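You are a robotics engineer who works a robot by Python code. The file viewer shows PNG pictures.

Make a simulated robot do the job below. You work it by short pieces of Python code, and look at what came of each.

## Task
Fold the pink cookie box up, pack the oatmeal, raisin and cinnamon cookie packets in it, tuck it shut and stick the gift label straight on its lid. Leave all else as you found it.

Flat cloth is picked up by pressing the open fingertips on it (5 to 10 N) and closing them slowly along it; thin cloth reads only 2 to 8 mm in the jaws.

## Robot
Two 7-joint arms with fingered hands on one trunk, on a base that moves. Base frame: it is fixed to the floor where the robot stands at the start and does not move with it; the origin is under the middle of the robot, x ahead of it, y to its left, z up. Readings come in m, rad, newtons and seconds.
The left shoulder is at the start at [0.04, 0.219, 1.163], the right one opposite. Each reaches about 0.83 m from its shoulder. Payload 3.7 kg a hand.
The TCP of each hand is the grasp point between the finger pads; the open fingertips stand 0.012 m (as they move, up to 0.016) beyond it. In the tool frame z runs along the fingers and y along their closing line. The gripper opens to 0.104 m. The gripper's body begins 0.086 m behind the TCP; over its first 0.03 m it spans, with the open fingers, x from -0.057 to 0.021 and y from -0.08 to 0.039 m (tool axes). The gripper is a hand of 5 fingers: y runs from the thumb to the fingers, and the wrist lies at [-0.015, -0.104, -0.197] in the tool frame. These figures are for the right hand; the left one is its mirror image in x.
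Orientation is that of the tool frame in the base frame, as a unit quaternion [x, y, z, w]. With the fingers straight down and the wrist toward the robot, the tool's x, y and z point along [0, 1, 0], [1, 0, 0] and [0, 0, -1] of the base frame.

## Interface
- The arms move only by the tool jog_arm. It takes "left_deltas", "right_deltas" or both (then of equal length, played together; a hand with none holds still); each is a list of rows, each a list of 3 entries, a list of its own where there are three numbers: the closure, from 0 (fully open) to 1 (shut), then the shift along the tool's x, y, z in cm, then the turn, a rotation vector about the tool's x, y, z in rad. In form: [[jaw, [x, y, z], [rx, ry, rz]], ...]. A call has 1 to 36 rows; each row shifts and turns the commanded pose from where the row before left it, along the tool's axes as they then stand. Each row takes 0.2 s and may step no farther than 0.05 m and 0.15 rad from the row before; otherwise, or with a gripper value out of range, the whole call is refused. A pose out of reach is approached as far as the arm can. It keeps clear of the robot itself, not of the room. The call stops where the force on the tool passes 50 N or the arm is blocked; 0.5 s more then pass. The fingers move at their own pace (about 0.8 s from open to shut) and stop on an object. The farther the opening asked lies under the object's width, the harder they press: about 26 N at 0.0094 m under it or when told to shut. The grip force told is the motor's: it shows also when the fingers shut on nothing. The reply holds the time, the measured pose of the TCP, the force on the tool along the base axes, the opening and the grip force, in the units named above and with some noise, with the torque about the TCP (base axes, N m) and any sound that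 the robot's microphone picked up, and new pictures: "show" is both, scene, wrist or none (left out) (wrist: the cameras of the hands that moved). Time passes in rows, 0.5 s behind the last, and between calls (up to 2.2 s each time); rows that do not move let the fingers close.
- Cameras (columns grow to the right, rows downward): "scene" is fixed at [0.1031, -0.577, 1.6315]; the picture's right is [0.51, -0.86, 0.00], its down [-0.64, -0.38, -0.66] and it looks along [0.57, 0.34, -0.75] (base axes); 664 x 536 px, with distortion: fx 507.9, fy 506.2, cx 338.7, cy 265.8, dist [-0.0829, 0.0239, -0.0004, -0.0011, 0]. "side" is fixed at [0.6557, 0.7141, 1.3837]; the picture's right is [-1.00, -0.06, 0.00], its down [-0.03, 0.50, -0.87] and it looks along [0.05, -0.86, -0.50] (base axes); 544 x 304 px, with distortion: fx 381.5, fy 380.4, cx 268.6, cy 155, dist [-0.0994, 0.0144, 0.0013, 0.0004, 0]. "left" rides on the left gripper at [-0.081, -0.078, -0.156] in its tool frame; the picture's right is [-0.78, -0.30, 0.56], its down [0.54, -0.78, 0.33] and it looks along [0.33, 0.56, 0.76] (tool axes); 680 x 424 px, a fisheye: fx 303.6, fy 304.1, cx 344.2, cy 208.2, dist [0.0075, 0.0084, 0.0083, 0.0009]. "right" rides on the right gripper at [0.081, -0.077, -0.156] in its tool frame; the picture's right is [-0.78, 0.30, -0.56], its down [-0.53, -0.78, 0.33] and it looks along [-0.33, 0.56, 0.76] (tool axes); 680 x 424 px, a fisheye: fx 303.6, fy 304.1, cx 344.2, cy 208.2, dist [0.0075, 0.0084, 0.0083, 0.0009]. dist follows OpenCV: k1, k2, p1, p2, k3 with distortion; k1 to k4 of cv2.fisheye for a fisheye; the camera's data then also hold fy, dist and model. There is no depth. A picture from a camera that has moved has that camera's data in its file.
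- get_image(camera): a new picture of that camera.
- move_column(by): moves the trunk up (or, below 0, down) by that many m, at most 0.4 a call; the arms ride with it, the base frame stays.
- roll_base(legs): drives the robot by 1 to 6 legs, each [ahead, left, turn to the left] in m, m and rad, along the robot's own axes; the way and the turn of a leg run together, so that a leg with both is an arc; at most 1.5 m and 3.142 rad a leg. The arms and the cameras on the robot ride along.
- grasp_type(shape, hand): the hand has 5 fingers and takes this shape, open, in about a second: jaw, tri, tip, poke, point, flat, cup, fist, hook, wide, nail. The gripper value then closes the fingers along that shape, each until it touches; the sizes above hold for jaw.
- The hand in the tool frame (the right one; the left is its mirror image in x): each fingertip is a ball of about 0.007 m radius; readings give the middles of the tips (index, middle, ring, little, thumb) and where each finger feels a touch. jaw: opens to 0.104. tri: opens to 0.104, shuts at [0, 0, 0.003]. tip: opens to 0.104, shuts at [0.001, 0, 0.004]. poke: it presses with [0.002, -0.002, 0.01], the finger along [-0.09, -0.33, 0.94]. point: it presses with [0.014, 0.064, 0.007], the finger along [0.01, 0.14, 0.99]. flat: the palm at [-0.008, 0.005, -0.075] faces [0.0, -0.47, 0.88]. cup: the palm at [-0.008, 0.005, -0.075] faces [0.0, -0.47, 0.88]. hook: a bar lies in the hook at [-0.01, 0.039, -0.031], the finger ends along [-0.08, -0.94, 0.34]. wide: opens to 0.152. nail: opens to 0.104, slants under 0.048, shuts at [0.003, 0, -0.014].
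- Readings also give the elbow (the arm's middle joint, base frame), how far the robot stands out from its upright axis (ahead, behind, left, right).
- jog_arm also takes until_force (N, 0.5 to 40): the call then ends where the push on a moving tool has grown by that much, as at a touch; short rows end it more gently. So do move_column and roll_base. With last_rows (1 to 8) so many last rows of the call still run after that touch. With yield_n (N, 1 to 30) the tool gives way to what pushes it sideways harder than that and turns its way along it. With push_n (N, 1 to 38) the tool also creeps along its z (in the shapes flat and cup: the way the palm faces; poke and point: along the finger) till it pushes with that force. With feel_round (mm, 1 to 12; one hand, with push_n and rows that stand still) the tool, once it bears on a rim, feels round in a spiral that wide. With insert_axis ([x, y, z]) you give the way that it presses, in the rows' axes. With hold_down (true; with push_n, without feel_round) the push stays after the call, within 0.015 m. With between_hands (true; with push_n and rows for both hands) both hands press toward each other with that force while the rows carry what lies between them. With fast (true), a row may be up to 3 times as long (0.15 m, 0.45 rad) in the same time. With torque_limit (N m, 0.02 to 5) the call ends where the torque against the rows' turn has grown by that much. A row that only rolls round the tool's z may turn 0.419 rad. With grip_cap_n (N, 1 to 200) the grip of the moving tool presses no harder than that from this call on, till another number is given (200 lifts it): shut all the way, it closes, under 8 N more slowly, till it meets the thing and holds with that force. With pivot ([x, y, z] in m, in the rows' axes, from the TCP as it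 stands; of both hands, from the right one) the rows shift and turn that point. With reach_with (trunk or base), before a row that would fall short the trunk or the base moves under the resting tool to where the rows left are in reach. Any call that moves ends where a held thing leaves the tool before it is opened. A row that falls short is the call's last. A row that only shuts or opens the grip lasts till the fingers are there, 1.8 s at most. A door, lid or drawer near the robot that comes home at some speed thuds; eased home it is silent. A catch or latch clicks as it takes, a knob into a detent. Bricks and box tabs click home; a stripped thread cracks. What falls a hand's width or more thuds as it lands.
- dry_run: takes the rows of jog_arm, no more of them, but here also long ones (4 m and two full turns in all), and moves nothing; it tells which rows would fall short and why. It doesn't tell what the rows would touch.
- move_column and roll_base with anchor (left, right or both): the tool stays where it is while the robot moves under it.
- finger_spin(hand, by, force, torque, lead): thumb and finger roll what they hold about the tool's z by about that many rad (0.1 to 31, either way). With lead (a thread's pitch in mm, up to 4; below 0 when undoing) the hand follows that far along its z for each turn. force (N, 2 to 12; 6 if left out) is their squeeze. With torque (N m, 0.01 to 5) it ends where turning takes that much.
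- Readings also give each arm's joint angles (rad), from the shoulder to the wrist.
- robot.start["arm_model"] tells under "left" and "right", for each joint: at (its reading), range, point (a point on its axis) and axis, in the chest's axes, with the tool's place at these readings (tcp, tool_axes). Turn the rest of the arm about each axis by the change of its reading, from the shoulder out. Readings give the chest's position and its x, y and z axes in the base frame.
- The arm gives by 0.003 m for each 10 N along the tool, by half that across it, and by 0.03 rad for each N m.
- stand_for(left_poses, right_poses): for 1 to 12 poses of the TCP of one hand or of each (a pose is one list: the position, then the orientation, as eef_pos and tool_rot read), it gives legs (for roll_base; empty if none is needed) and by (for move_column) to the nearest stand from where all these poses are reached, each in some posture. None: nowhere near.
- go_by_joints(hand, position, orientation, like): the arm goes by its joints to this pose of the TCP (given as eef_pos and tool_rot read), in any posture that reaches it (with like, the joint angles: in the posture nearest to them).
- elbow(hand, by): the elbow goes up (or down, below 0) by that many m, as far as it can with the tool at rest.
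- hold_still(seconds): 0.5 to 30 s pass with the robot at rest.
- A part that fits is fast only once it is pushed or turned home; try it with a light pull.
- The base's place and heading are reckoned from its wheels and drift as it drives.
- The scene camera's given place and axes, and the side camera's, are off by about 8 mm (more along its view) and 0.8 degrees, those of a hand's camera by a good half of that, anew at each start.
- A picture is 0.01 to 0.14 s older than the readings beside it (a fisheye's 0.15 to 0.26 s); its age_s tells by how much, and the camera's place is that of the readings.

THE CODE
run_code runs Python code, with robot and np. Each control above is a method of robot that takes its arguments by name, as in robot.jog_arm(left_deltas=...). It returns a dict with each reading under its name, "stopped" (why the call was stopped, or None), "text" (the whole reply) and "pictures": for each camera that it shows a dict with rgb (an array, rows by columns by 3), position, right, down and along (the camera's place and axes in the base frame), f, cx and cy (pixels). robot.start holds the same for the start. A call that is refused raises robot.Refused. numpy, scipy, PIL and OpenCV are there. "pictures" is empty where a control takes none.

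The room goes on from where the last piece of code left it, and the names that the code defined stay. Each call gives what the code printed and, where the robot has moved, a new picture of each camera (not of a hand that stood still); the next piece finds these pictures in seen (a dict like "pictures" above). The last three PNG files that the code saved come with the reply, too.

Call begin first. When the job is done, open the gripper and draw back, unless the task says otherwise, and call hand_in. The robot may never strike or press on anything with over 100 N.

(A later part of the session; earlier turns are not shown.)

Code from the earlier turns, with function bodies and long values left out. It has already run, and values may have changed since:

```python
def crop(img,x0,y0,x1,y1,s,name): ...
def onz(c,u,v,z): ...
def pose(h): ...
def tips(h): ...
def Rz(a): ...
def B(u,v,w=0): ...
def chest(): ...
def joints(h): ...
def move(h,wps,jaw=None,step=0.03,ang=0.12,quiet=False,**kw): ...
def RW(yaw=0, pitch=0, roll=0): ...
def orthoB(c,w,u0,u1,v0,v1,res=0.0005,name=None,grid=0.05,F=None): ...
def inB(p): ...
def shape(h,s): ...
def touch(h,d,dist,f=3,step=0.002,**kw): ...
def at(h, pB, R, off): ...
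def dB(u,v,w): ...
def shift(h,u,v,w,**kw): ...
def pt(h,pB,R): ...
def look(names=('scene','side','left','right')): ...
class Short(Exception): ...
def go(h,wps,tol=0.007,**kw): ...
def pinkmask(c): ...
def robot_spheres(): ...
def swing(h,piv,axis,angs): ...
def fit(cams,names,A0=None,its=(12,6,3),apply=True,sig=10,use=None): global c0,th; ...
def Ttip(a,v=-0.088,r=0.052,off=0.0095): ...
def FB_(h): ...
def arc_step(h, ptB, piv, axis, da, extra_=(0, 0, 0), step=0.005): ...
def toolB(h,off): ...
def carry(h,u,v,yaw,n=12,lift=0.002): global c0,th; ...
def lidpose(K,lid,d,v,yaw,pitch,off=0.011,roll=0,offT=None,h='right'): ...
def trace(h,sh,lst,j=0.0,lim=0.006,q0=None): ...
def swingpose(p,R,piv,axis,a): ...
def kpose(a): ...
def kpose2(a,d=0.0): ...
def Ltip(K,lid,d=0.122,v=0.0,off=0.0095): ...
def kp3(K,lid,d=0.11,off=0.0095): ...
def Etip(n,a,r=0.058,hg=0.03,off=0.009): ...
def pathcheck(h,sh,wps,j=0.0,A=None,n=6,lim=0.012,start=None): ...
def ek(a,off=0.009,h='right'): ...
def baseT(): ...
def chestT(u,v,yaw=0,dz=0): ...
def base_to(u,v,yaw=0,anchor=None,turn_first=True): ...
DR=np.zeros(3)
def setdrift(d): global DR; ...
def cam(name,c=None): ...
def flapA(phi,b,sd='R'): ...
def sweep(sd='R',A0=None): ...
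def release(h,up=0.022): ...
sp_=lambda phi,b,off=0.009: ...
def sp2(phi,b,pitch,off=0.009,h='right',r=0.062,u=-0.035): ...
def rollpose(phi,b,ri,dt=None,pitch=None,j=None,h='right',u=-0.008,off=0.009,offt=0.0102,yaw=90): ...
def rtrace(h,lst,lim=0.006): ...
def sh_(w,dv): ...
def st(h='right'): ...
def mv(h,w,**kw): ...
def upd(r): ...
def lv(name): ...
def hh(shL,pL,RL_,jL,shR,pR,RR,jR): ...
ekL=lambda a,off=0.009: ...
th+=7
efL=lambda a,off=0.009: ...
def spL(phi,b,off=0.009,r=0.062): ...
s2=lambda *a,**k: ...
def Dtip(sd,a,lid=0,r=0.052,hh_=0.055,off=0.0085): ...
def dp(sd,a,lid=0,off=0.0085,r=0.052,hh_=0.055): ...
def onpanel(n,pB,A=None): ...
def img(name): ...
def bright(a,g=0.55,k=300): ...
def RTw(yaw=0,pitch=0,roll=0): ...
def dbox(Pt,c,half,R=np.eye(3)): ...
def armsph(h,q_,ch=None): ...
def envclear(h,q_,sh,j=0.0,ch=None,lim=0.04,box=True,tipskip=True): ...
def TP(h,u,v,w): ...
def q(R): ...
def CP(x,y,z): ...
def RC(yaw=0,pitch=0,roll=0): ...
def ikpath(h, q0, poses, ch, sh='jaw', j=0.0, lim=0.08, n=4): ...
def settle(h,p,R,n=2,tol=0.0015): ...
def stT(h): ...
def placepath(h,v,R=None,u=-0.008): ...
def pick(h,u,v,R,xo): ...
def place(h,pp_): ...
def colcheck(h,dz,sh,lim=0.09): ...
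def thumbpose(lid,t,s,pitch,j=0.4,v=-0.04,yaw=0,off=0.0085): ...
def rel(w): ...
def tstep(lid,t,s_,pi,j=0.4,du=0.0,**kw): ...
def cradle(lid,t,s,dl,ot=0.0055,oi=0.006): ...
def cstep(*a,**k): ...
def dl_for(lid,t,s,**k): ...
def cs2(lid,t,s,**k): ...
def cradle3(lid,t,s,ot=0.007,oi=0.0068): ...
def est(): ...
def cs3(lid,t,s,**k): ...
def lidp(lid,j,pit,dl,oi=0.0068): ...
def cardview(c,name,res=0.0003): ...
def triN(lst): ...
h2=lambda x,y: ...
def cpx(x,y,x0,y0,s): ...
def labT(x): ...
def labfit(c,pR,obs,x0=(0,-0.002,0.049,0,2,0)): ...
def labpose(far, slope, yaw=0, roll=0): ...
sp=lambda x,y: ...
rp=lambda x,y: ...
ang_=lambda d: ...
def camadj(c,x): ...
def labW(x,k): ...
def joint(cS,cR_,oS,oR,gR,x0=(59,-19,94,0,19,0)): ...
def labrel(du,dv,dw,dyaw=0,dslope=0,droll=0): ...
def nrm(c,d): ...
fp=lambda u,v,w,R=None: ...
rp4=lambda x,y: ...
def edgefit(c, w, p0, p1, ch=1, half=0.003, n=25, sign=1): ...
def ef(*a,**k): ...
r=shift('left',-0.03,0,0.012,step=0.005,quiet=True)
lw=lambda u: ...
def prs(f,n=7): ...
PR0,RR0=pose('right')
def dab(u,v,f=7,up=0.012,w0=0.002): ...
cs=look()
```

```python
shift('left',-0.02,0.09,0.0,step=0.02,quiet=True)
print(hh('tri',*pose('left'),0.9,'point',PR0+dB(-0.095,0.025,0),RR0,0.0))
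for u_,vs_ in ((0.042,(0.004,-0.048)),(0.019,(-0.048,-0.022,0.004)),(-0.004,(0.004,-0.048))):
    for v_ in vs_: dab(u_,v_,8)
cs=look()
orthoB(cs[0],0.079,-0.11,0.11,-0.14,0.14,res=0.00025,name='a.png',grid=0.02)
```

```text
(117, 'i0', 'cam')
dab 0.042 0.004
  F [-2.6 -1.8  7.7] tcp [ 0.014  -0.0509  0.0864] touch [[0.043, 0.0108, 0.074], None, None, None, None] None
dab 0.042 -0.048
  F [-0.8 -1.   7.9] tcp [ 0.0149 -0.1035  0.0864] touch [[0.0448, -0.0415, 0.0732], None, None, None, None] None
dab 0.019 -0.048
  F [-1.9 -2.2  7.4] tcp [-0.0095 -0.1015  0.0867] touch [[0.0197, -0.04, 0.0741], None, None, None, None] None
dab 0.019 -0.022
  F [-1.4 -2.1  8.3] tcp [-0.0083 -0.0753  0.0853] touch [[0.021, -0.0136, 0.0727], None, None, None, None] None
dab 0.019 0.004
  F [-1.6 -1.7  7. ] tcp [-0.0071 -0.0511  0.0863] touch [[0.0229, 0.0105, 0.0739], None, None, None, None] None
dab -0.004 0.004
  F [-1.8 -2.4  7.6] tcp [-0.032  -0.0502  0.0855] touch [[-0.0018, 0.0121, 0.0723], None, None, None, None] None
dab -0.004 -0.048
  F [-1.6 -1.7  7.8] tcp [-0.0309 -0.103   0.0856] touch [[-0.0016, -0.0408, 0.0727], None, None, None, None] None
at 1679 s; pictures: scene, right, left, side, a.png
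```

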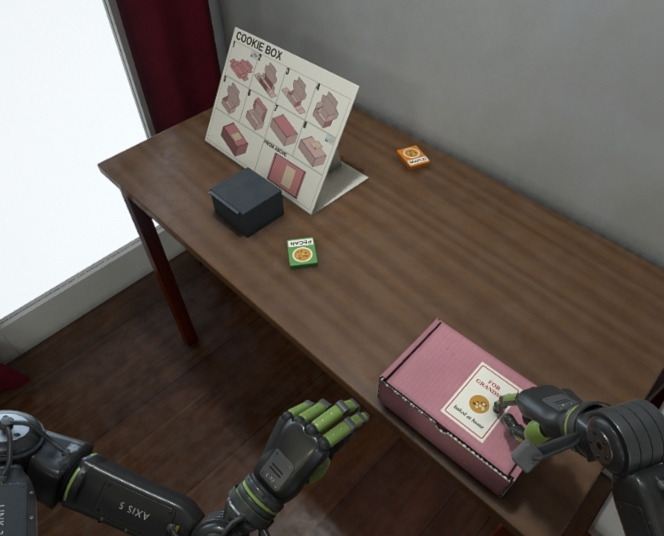

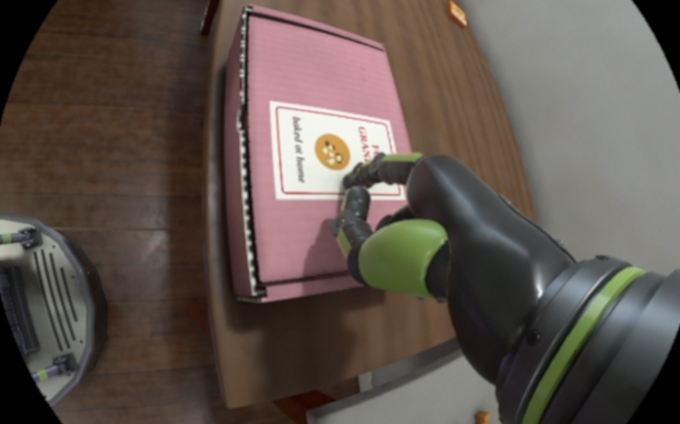

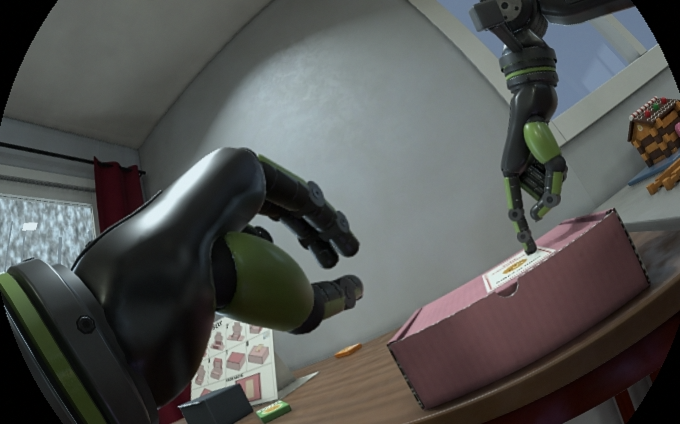

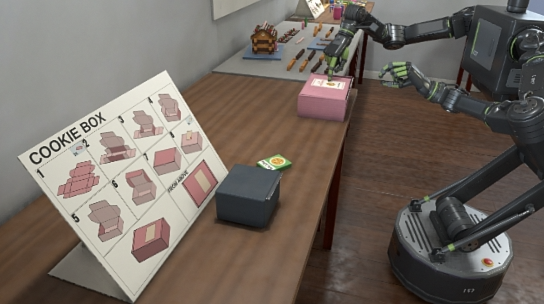

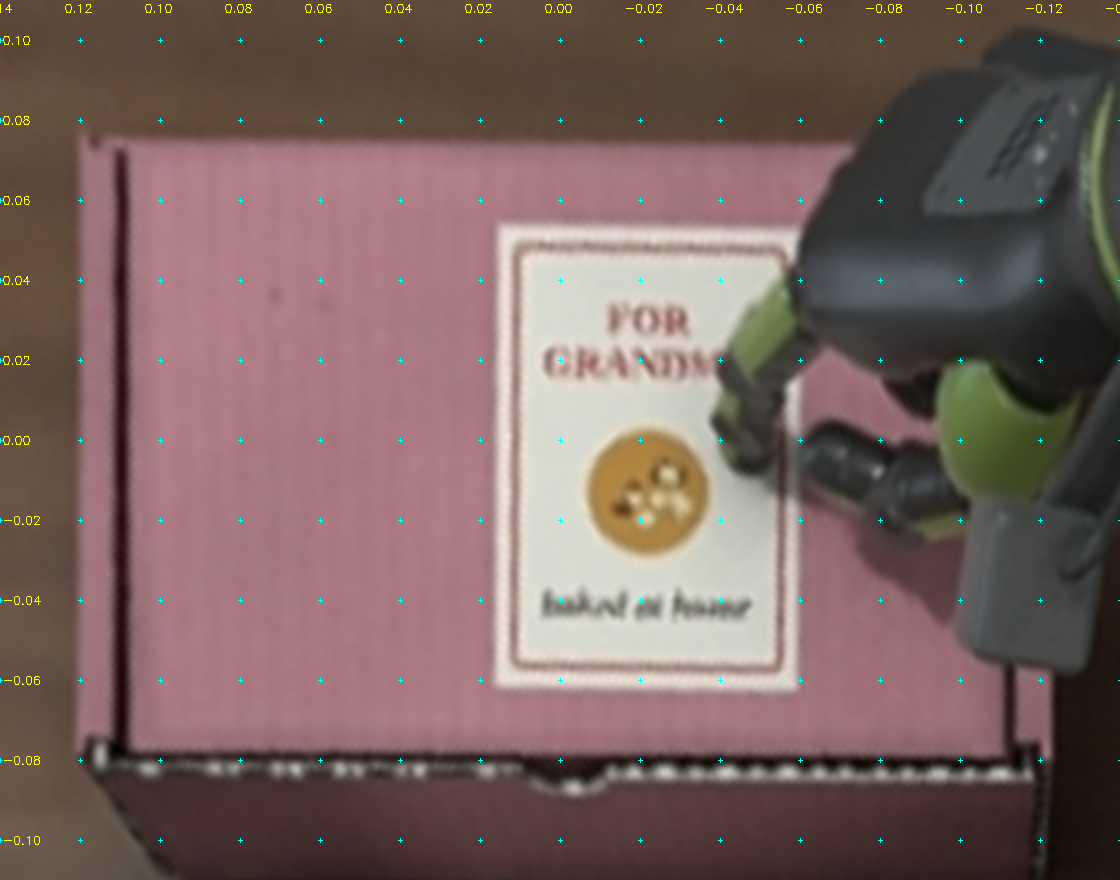

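```python
for u_,vs_ in ((-0.027,(-0.048,-0.022,0.004)),(-0.049,(0.004,-0.022,-0.048))):
    for v_ in vs_: dab(u_,v_,8)
dab(-0.004,-0.022,11)
release('right',0.02)
go('right',[fp(0.09,-0.12,0.16)],step=0.02)
cs=look()
orthoB(cs[0],0.079,-0.11,0.11,-0.14,0.14,res=0.00025,name='a.png',grid=0.02)
crop(cs[3]['rgb'],100,10,380,280,4,'b.png')
crop(cs[2]['rgb'],370,180,680,424,4,'c.png')
print('label far',ef(cs[0],lw,(0.054,0.013),(0.054,-0.056)),'left',ef(cs[0],lw,(-0.055,0.0165),(0.05,0.0165)),'right',ef(cs[0],lw,(0.05,-0.0595),(-0.055,-0.0595)),'near',ef(cs[0],lw,(-0.06,-0.055),(-0.06,0.012)))
print('lid rear',ef(cs[0],lw,(0.0745,0.1),(0.0745,-0.1),ch=0),'lid left',ef(cs[0],lw,(-0.065,0.107),(0.065,0.107),ch=0),'lid right',ef(cs[0],lw,(0.065,-0.1115),(-0.065,-0.1115),ch=0),'front',ef(cs[0],lw,(-0.0755,-0.1),(-0.0755,0.1),ch=0))
```

```text
dab -0.027 -0.048
  F [-0.6 -1.9  7.9] tcp [-0.0567 -0.1025  0.0841] touch [[-0.0274, -0.0413, 0.0708], None, None, None, None] None
dab -0.027 -0.022
  F [-2.1 -1.6  7.8] tcp [-0.0546 -0.0768  0.0851] touch [[-0.0254, -0.015, 0.0726], None, None, None, None] None
dab -0.027 0.004
  F [-1.4 -2.7  8.1] tcp [-0.0544 -0.0501  0.0856] touch [[-0.0254, 0.0114, 0.0723], None, None, None, None] None
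dab -0.049 0.004
  F [-1.  -2.3  7.2] tcp [-0.0742 -0.0514  0.0842] touch [[-0.0449, 0.0098, 0.0709], None, None, None, None] None
dab -0.049 -0.022
  F [-2.7 -0.9  8. ] tcp [-0.0756 -0.0774  0.0845] touch [[-0.0457, -0.0155, 0.072], None, None, None, None] None
dab -0.049 -0.048
  F [-1.1 -1.   7.2] tcp [-0.0772 -0.1017  0.0825] touch [[-0.0473, -0.0393, 0.0698], None, None, None, None] None
dab -0.004 -0.022
  F [-2.1 -3.4 10.9] tcp [-0.0318 -0.0768  0.084 ] touch [[-0.003, -0.0155, 0.0723], None, None, None, None] None
released right [ 0.22 -0.07  0.1 ] [-0.0074 -0.0776  0.0986]
label far ([54.2, -21.5], -90.77, 0.09) left ([-2.5, 16.4], -0.69, 0.07) right ([-2.5, -59.4], 179.22, 0.06) near ([-59.9, -21.5], 89.24, 0.05)
lid rear ([74.8, 0.0], -90.33, 0.1) lid left ([-0.0, 108.9], -0.27, 0.09) lid right ([0.0, -111.0], 179.62, 0.09) front ([-76.2, -0.0], 89.57, 0.14)
at 1734 s; pictures: scene, right, side, a.png, b.png, c.png
```

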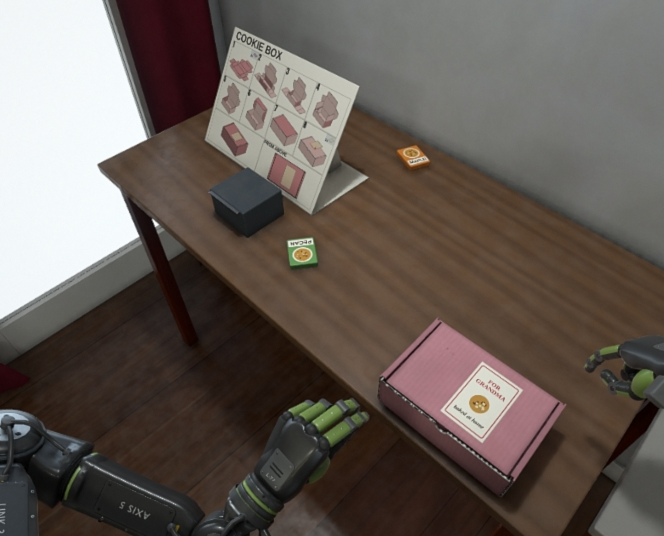

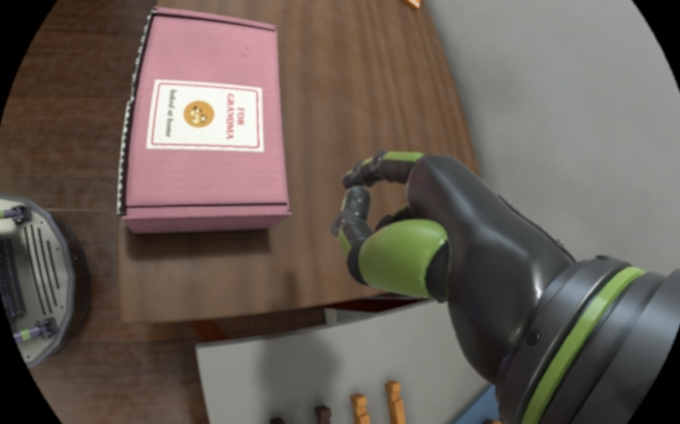

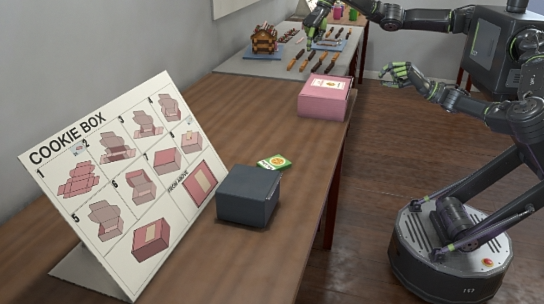

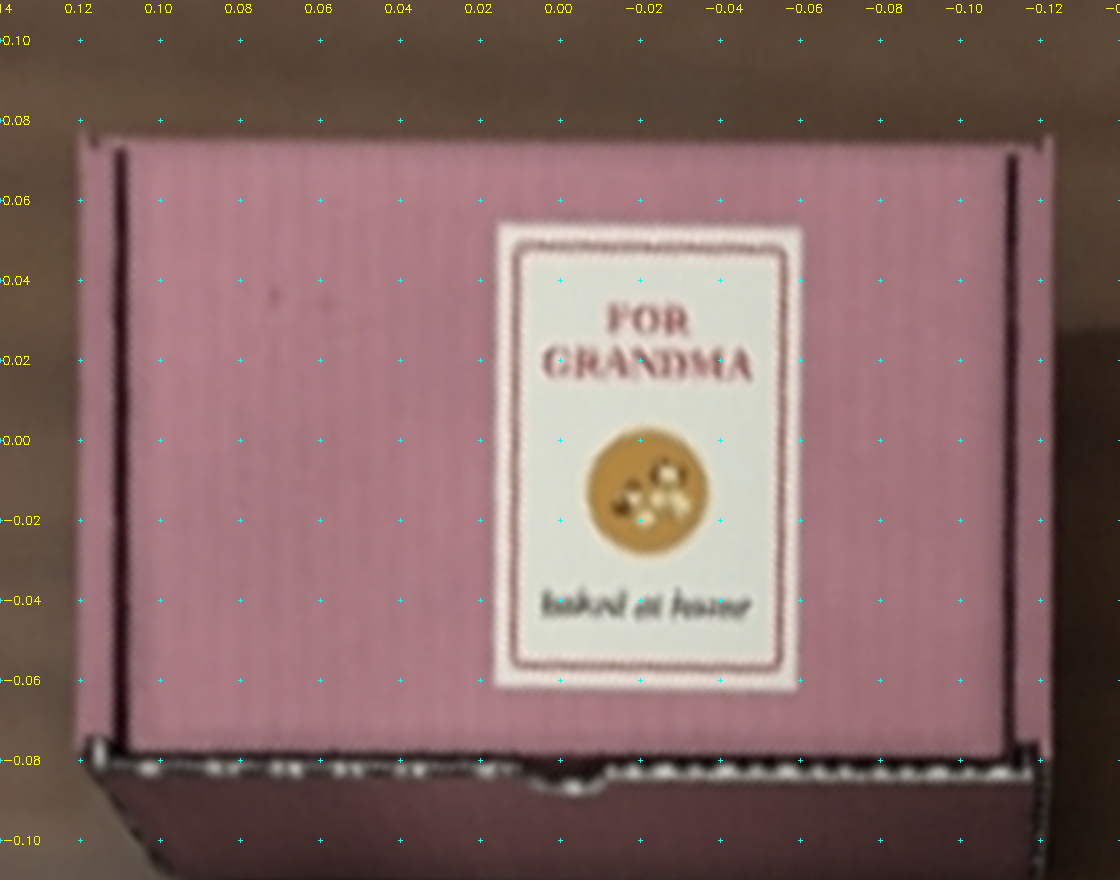

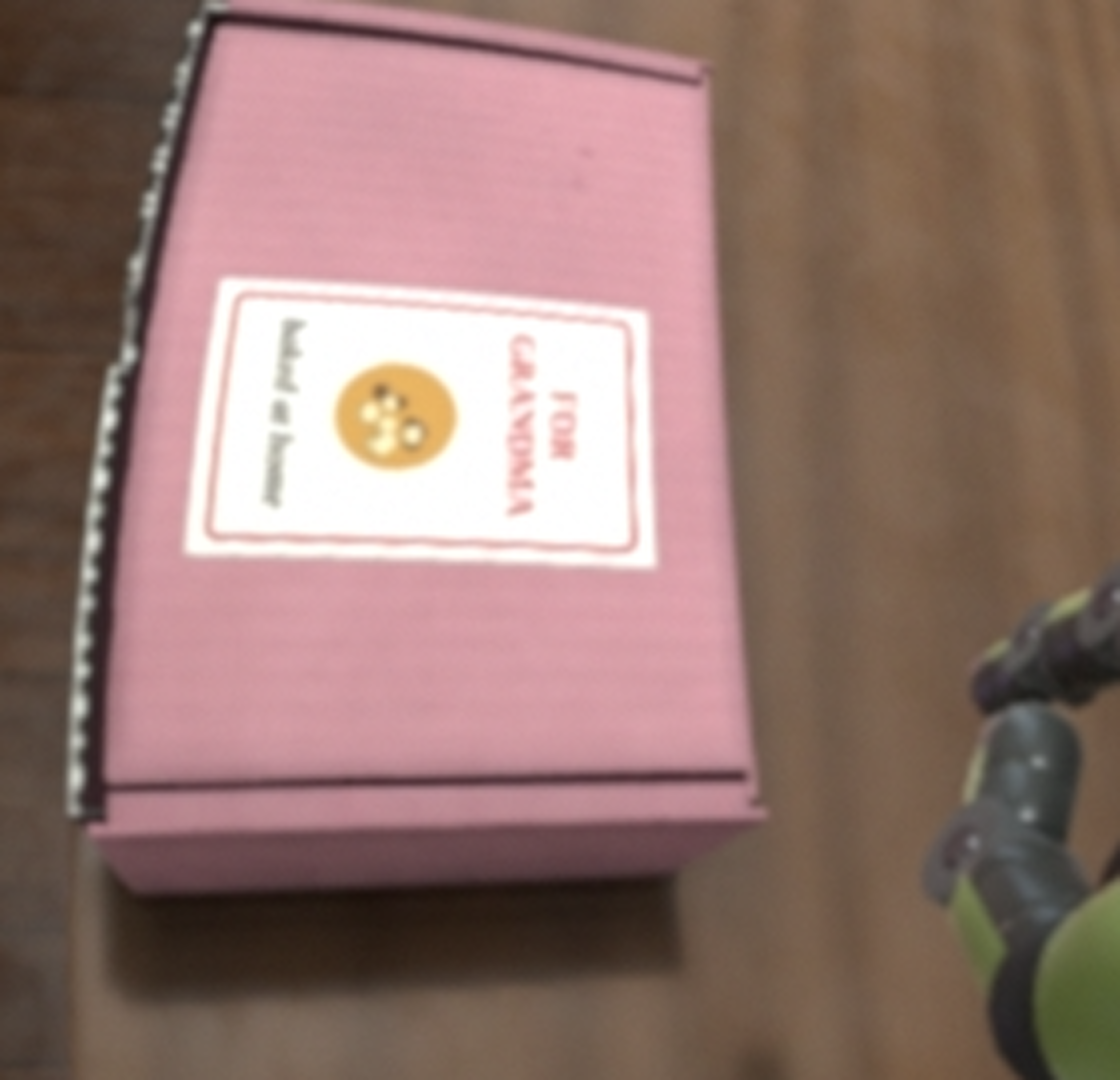

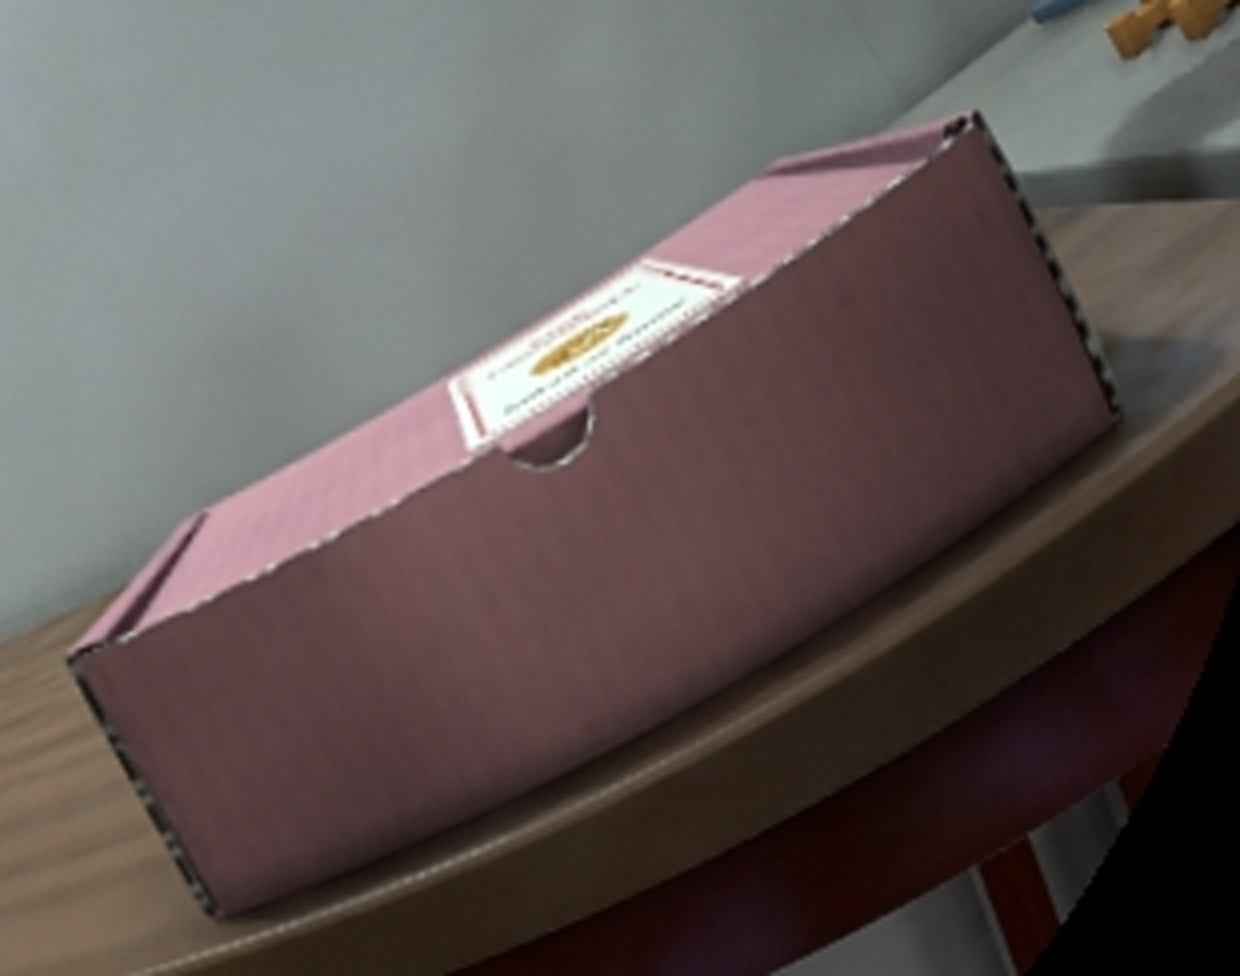

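```python
RL_=RW(-30,-8,0); OL_=np.array([-0.006,0.0055,0.001])
fl=lambda u,v,w:pt('left',np.array([u,v,w])+OL_,RL_)
wp=[(at('left',(-0.17,0.14,0.20),RW(-10,45,0),(0,0,0)),RW(-10,45,0)),(at('left',(-0.12,0.15,0.19),RW(-25,10,0),(0,0,0)),RW(-25,10,0)),fl(0,0.1145,0.13),fl(0,0.1145,0.097)]
for r_ in ikpath('left',joints('left'),wp,chest(),'point',0.0,0.05): print(r_)
go('left',wp[:2],tol=0.012)
shape('left','point')
go('left',wp[2:3],step=0.02); go('left',wp[3:],step=0.008); print(settle('left',*wp[3],tol=0.001))
print(inB(tips('left')[0]-DR).round(4))
cs=look()
crop(cs[0]['rgb'],340,280,500,420,6,'a.png')
crop(cs[1]['rgb'],280,40,380,130,10,'b.png')
crop(cs[3]['rgb'],130,0,310,120,6,'c.png')
```

```text
(0.0037, array([ 1.57,  1.3 , -1.61,  2.36,  0.16, -0.66,  1.44]), {})
(0.0002, array([ 2.01,  0.94, -1.88,  1.76,  1.71, -0.77,  0.17]), {})
(0.0002, array([ 1.86,  0.55, -1.86,  1.14,  1.96, -1.06, -0.24]), {'lid': ('i2', 48), 'oL': ('i2', 45), 'iL': ('i2', 46), 'dL': ('i2', 49)})
(0.0001, array([ 1.81,  0.56, -1.88,  1.16,  1.94, -1.  , -0.23]), {'lid': ('i2', 16), 'oL': ('i2', 12), 'iL': ('i2', 14), 'dL': ('i2', 17)})
[ 0.0006 -0.001  -0.0005]
[-0.0044  0.1178  0.0958]
at 1743 s; pictures: scene, left, side, a.png, b.png, c.png
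```

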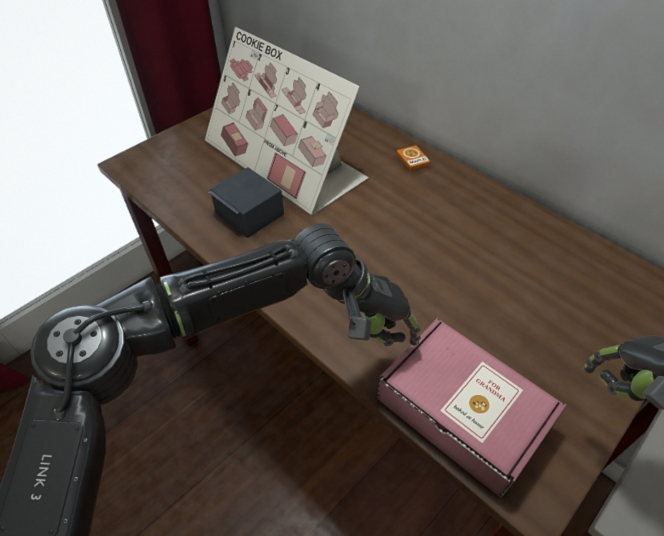

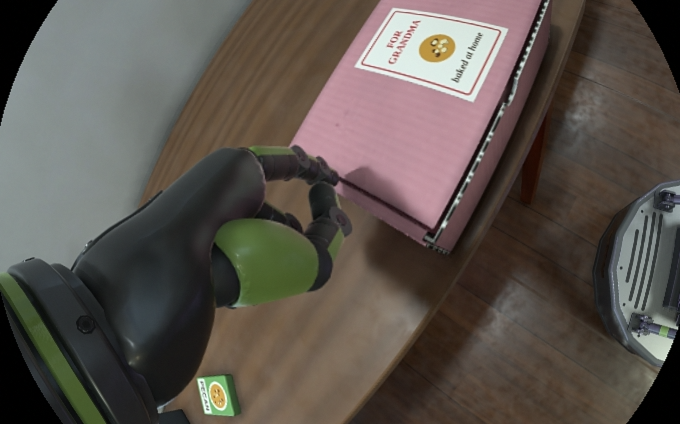

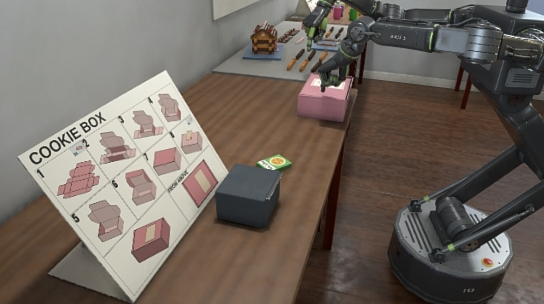

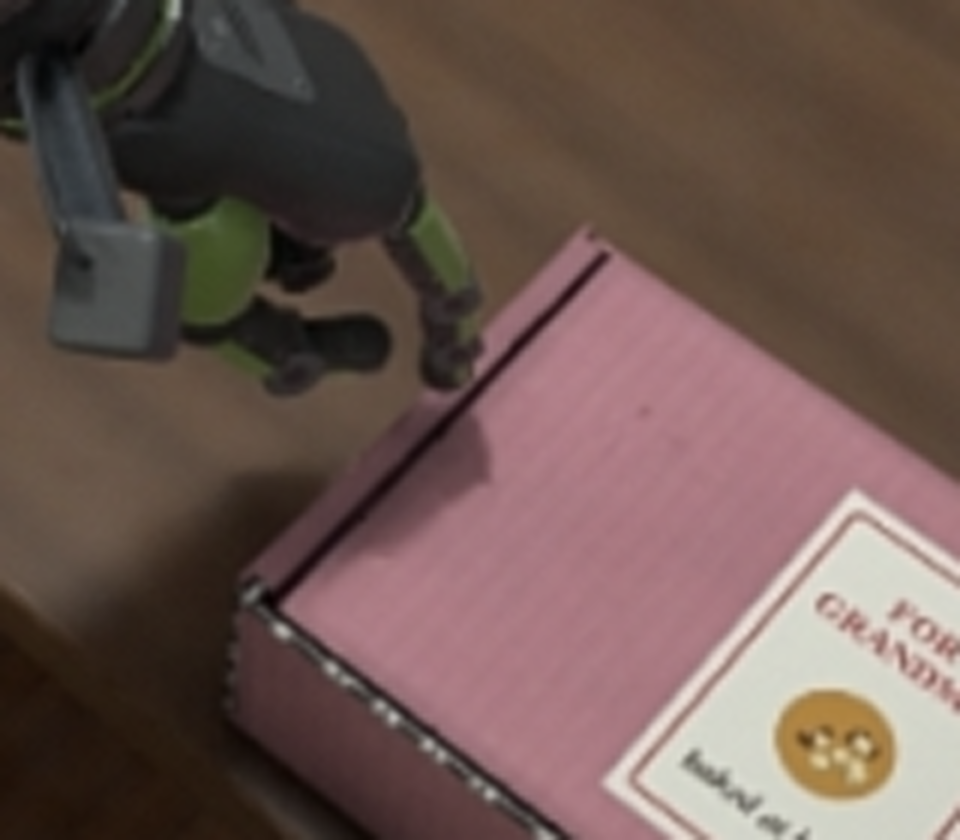

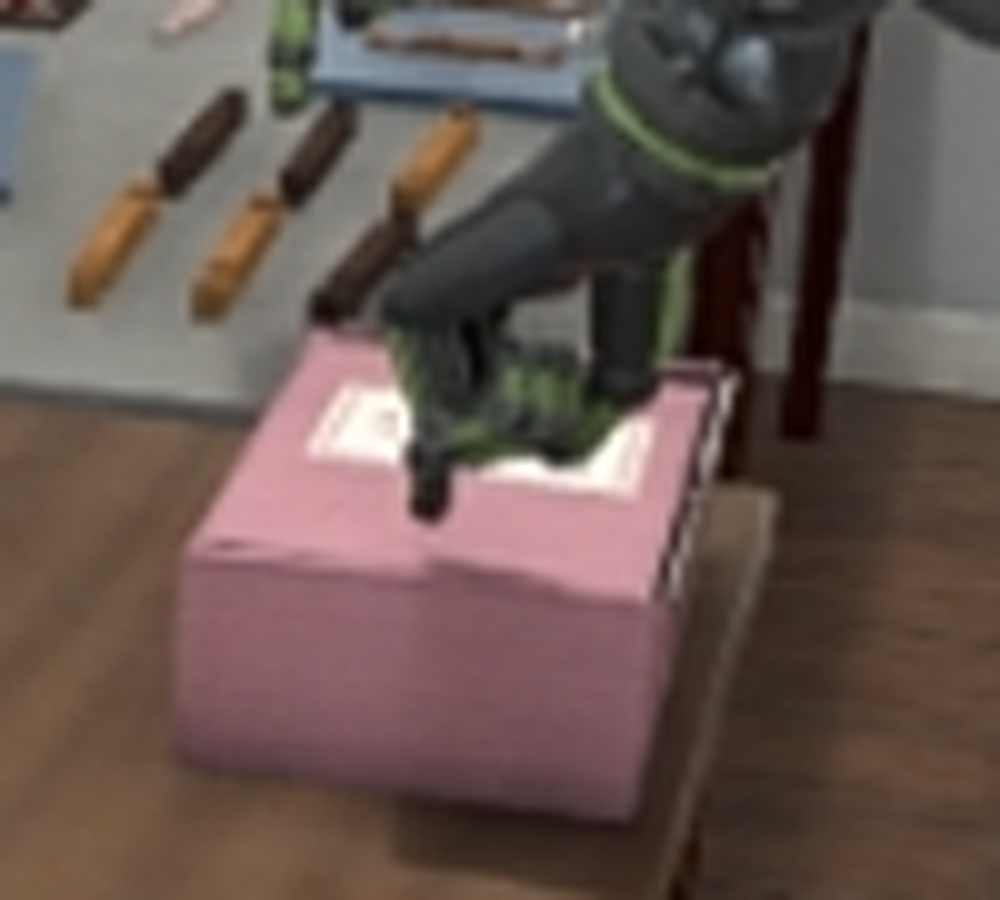

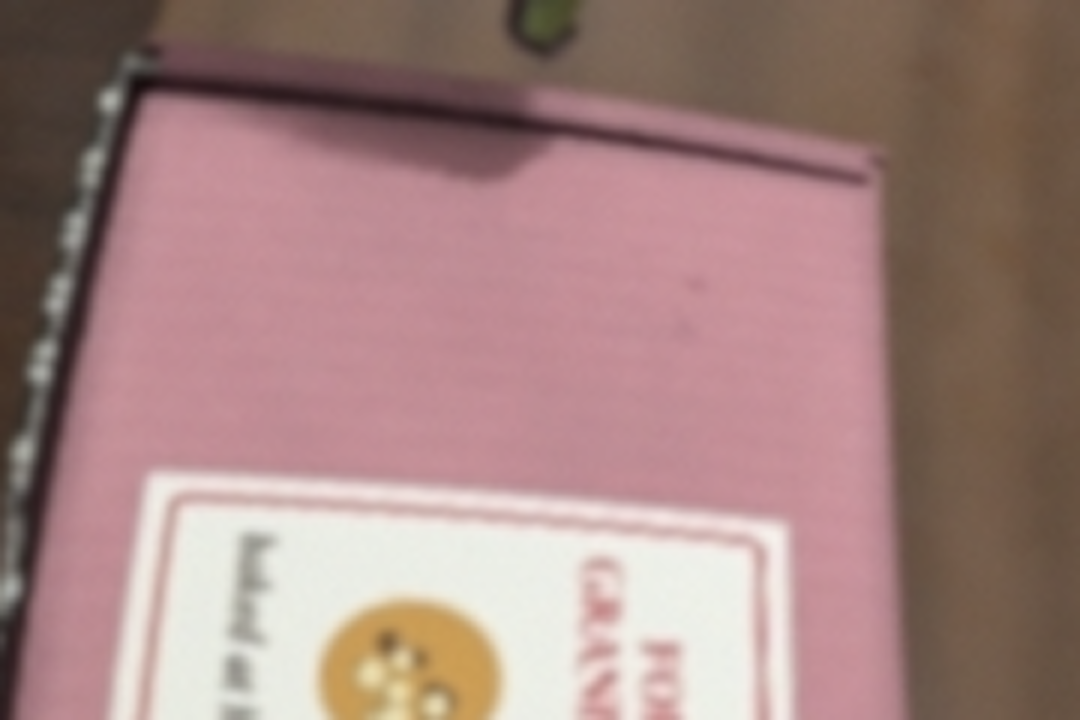

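```python
X_,e_=triN([(cs[0],*cpx(445,368,340,280,6)),(cs[1],*cpx(429,503,280,40,10))]); print(inB(X_).round(4),e_)
for w_ in (0.093,0.097): print(inB(onz(cs[0],*cpx(445,368,340,280,6),B(0,0,w_)[2])).round(4))
tv=inB(onz(cs[0],*cpx(445,368,340,280,6),B(0,0,0.095)[2]))[1]; dv=float(np.clip(0.1155-tv,-0.005,0.005)); print(dv)
shift('left',0,dv,-0.005,step=0.003,quiet=True)
r=touch('left',[0,0,-1],0.014,1.5,step=0.001,quiet=True); print(r['stopped'])
def prs2(h,f,n=7):
    r=upd(robot.jog_arm(**{h+'_deltas':[[0.0,[0,0,0],[0,0,0]]]*n},push_n=f,hold_down=True))
    r=upd(robot.hold_still(seconds=0.8)); p,R=pose(h); t_=r.get(h+'_touch')
    print(h,'F',FB_(h).round(1),'tip',inB(tips(h)[0]-DR).round(4),'touch',None if not t_ else [None if a is None else inB(p+R@np.array(a)-DR).round(4).tolist() for a in t_],r['stopped'])
prs2('left',4); prs2('left',8)
cs=look()
crop(cs[0]['rgb'],340,280,500,420,6,'a.png')
crop(cs[2]['rgb'],270,110,470,270,5,'b.png')
crop(cs[3]['rgb'],130,0,310,120,6,'c.png')
```

```text
[-0.0005  0.1143  0.0989] [[0.1, -0.2], [0.1, 0.1]]
[0.0025 0.1161 0.093 ]
[0.0002 0.1148 0.097 ]
2.8680555689025722e-05
  !! stopped in row 14 (left hand): the force on the tool changed by as much as was asked; the commanded pose now lies on the row's line, as far along as the tool got
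stopped in row 14 (left hand): the force on the tool changed by as much as was asked; the commanded pose now lies on the row's line, as far along as the tool got
left F [-0.3 -0.6  3.5] tip [-0.0045  0.1185  0.0789] touch [[0.0003, 0.1193, 0.0739], None, None, None, None] None
left F [-1.8  0.6  7.4] tip [-0.0036  0.1203  0.0811] touch [[0.0016, 0.1212, 0.0751], None, None, None, None] None
at 1755 s; pictures: scene, left, side, a.png, b.png, c.png
```

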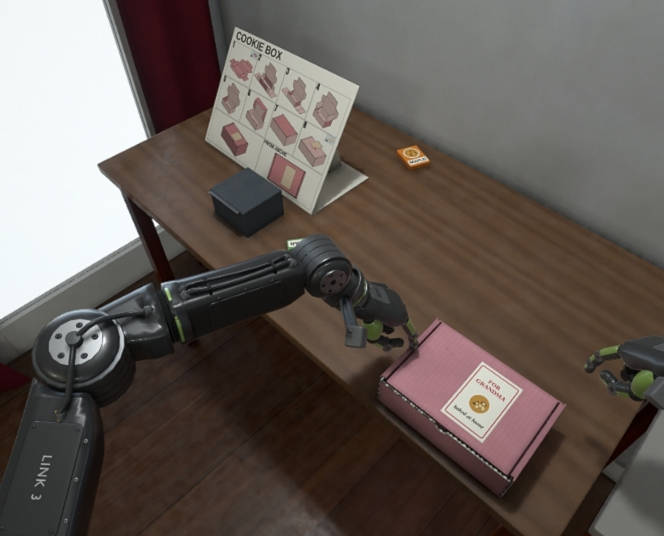

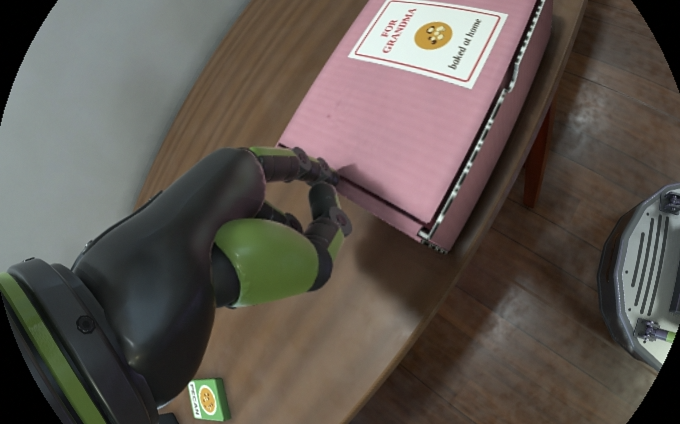

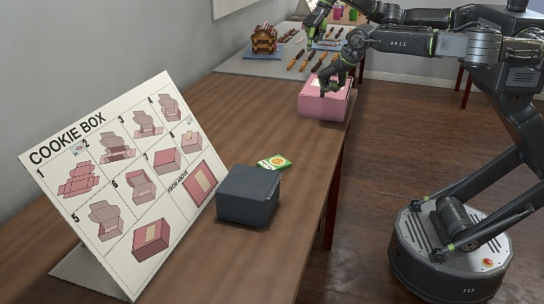

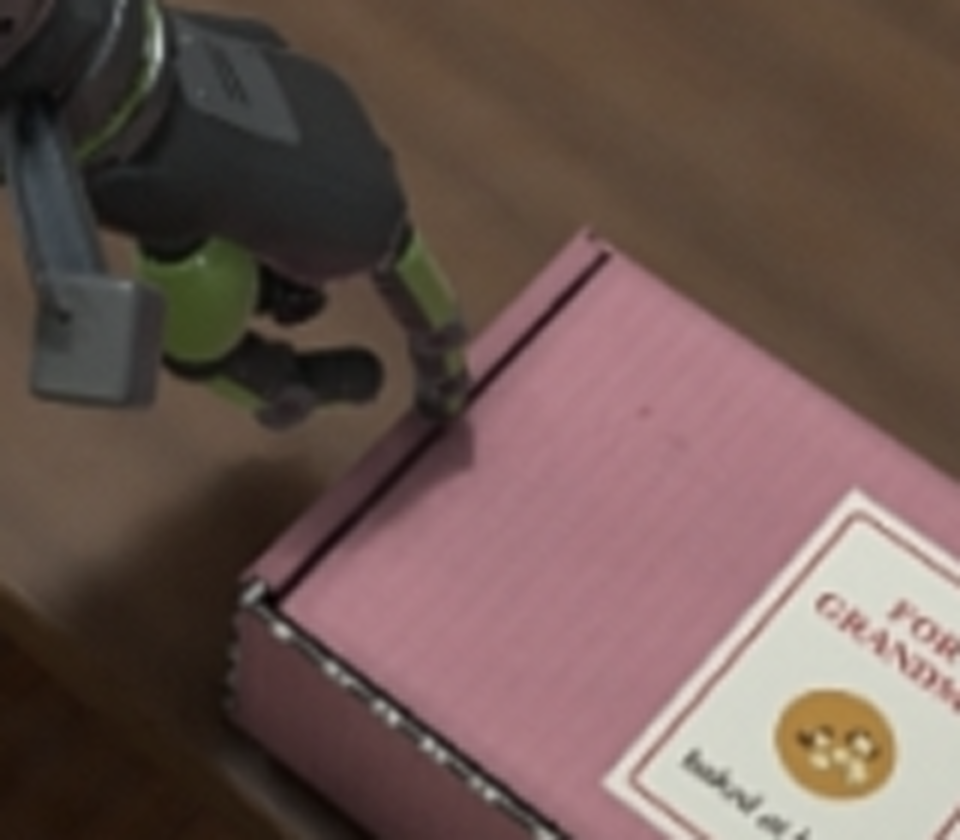

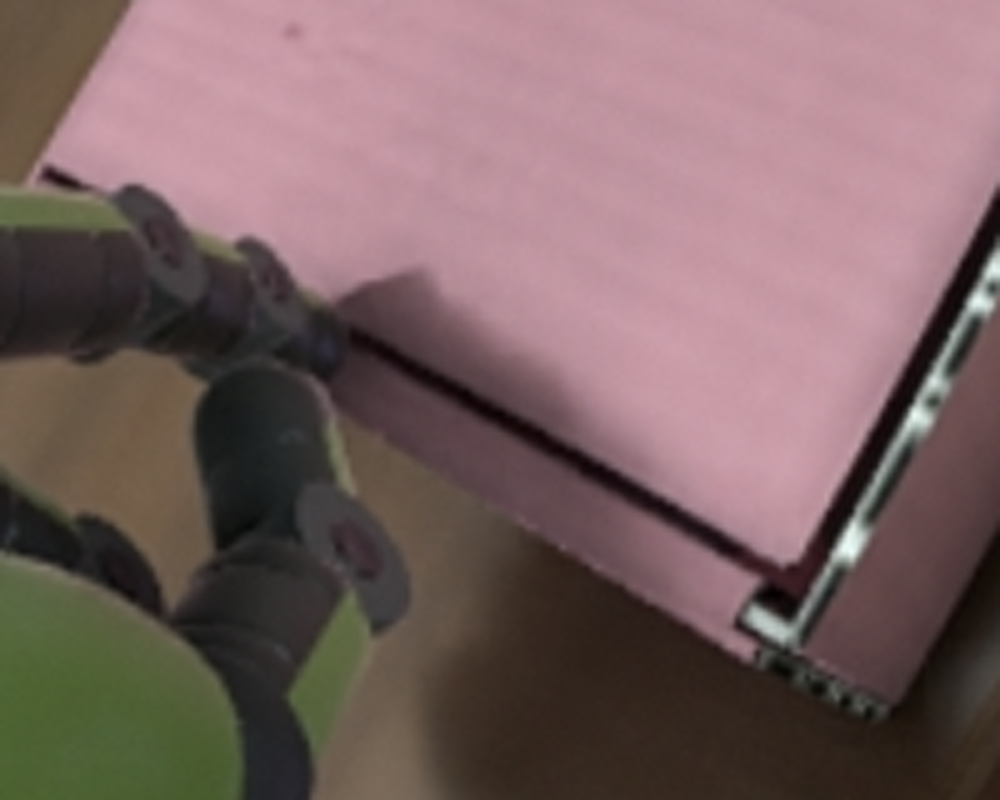

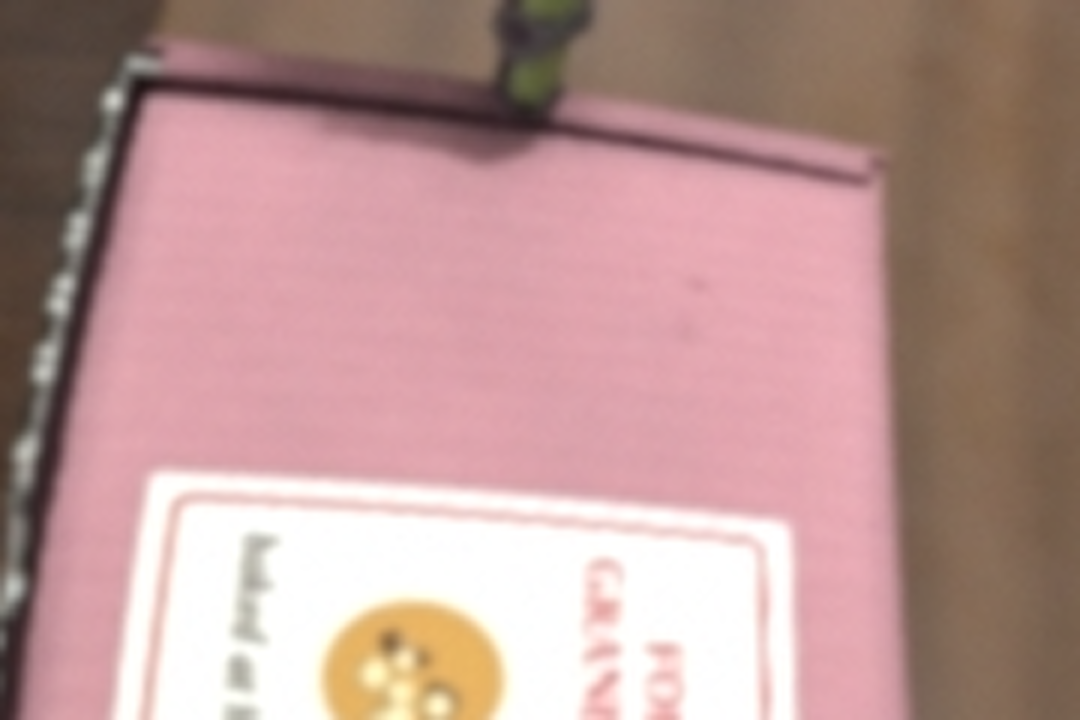

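```python
prs2('left',12); prs2('left',15)
def meas(c):
    a=[ef(c,lw,(0.054,0.013),(0.054,-0.02)),ef(c,lw,(-0.055,0.0165),(0.03,0.0165),half=0.006),ef(c,lw,(-0.06,-0.04),(-0.06,0.012)),ef(c,lw,(0.0745,0.08),(0.0745,0.0),ch=0),ef(c,lw,(-0.065,0.109),(-0.02,0.109),ch=0),ef(c,lw,(-0.0755,-0.04),(-0.0755,0.1),ch=0)]
    for n_,x_ in zip(('lab far','lab left','lab near','lid rear','lid left','lid front'),a): print('  ',n_,x_)
meas(cam('scene'))
tg=PR0+dB(-0.049,-0.001,-0.0013)
print(hh('point',*pose('left'),0.0,'point',tg,RR0,0.0))
go('right',[(tg+dB(0,0,0.04),RR0)],step=0.02); move('right',[(tg+dB(0,0,0.002),RR0)],step=0.006,quiet=True)
prs2('right',2.5)
p,R=pose('right'); d_=R.T@dB(0,0.0007,0)*100
for k in range(2):
    r=upd(robot.jog_arm(right_deltas=[[0.0,[float(x) for x in d_],[0,0,0]]]*5,push_n=2.5,hold_down=True))
    print('right F',(Rz(th).T@np.array(r['right_contact_force'])).round(1),inB(tips('right')[0]-DR).round(4)); 
    upd(robot.hold_still(seconds=0.5)); print(FB_('right').round(1),FB_('left').round(1)); c_=cam('scene'); meas(c_)
orthoB(c_,0.079,-0.11,0.11,-0.14,0.14,res=0.00025,name='a.png',grid=0.02)
```

```text
left F [-4.1  0.  11.5] tip [-0.0055  0.1189  0.0801] touch [[0.0008, 0.1179, 0.076], None, None, None, None] None
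left F [-5.9  1.1 14.6] tip [-0.004   0.1188  0.0805] touch [[0.0018, 0.1176, 0.0742], None, None, None, None] None
   lab far ([54.5, -3.5], -90.83, 0.06)
   lab left ([-12.5, 16.2], 0.58, 1.4)
   lab near ([-59.7, -14.0], 89.21, 0.08)
   lid rear ([75.1, 40.0], -90.36, 0.11)
   lid left ([-42.5, 109.1], -0.93, 0.07)
   lid front ([-75.8, 30.0], 89.55, 0.15)
(125, 'i2', 'i2')
right F [0.7 0.1 2.8] tip [-0.0031 -0.0175  0.0792] touch [[0.0022, -0.0156, 0.0731], None, None, None, None] None
right F [ 0.4 -0.5  2. ] [-0.0049 -0.015   0.0785]
[-0.  -0.1  2. ] [-1.2  0.1 14.9]
   lab far ([54.6, -3.5], -90.85, 0.08)
   lab left ([-12.5, 16.2], 0.56, 1.41)
   lab near ([-59.6, -14.0], 89.23, 0.08)
   lid rear ([75.2, 40.0], -90.43, 0.11)
   lid left ([-42.5, 109.2], -0.79, 0.07)
   lid front ([-75.7, 30.0], 89.51, 0.16)
right F [-0.  -0.7  3.5] [-0.0033 -0.0109  0.0786]
[-0.2 -0.8  2.4] [-1.4 -0.1 14.8]
   lab far ([54.5, -3.5], -92.02, 0.45)
   lab left ([-12.5, 16.2], 0.56, 1.4)
   lab near ([-59.6, -14.0], 89.23, 0.08)
   lid rear ([75.2, 40.0], -90.48, 0.12)
   lid left ([-42.5, 109.2], -0.7, 0.05)
   lid front ([-75.7, 30.0], 89.53, 0.14)
at 1775 s; pictures: scene, right, side, a.png
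```

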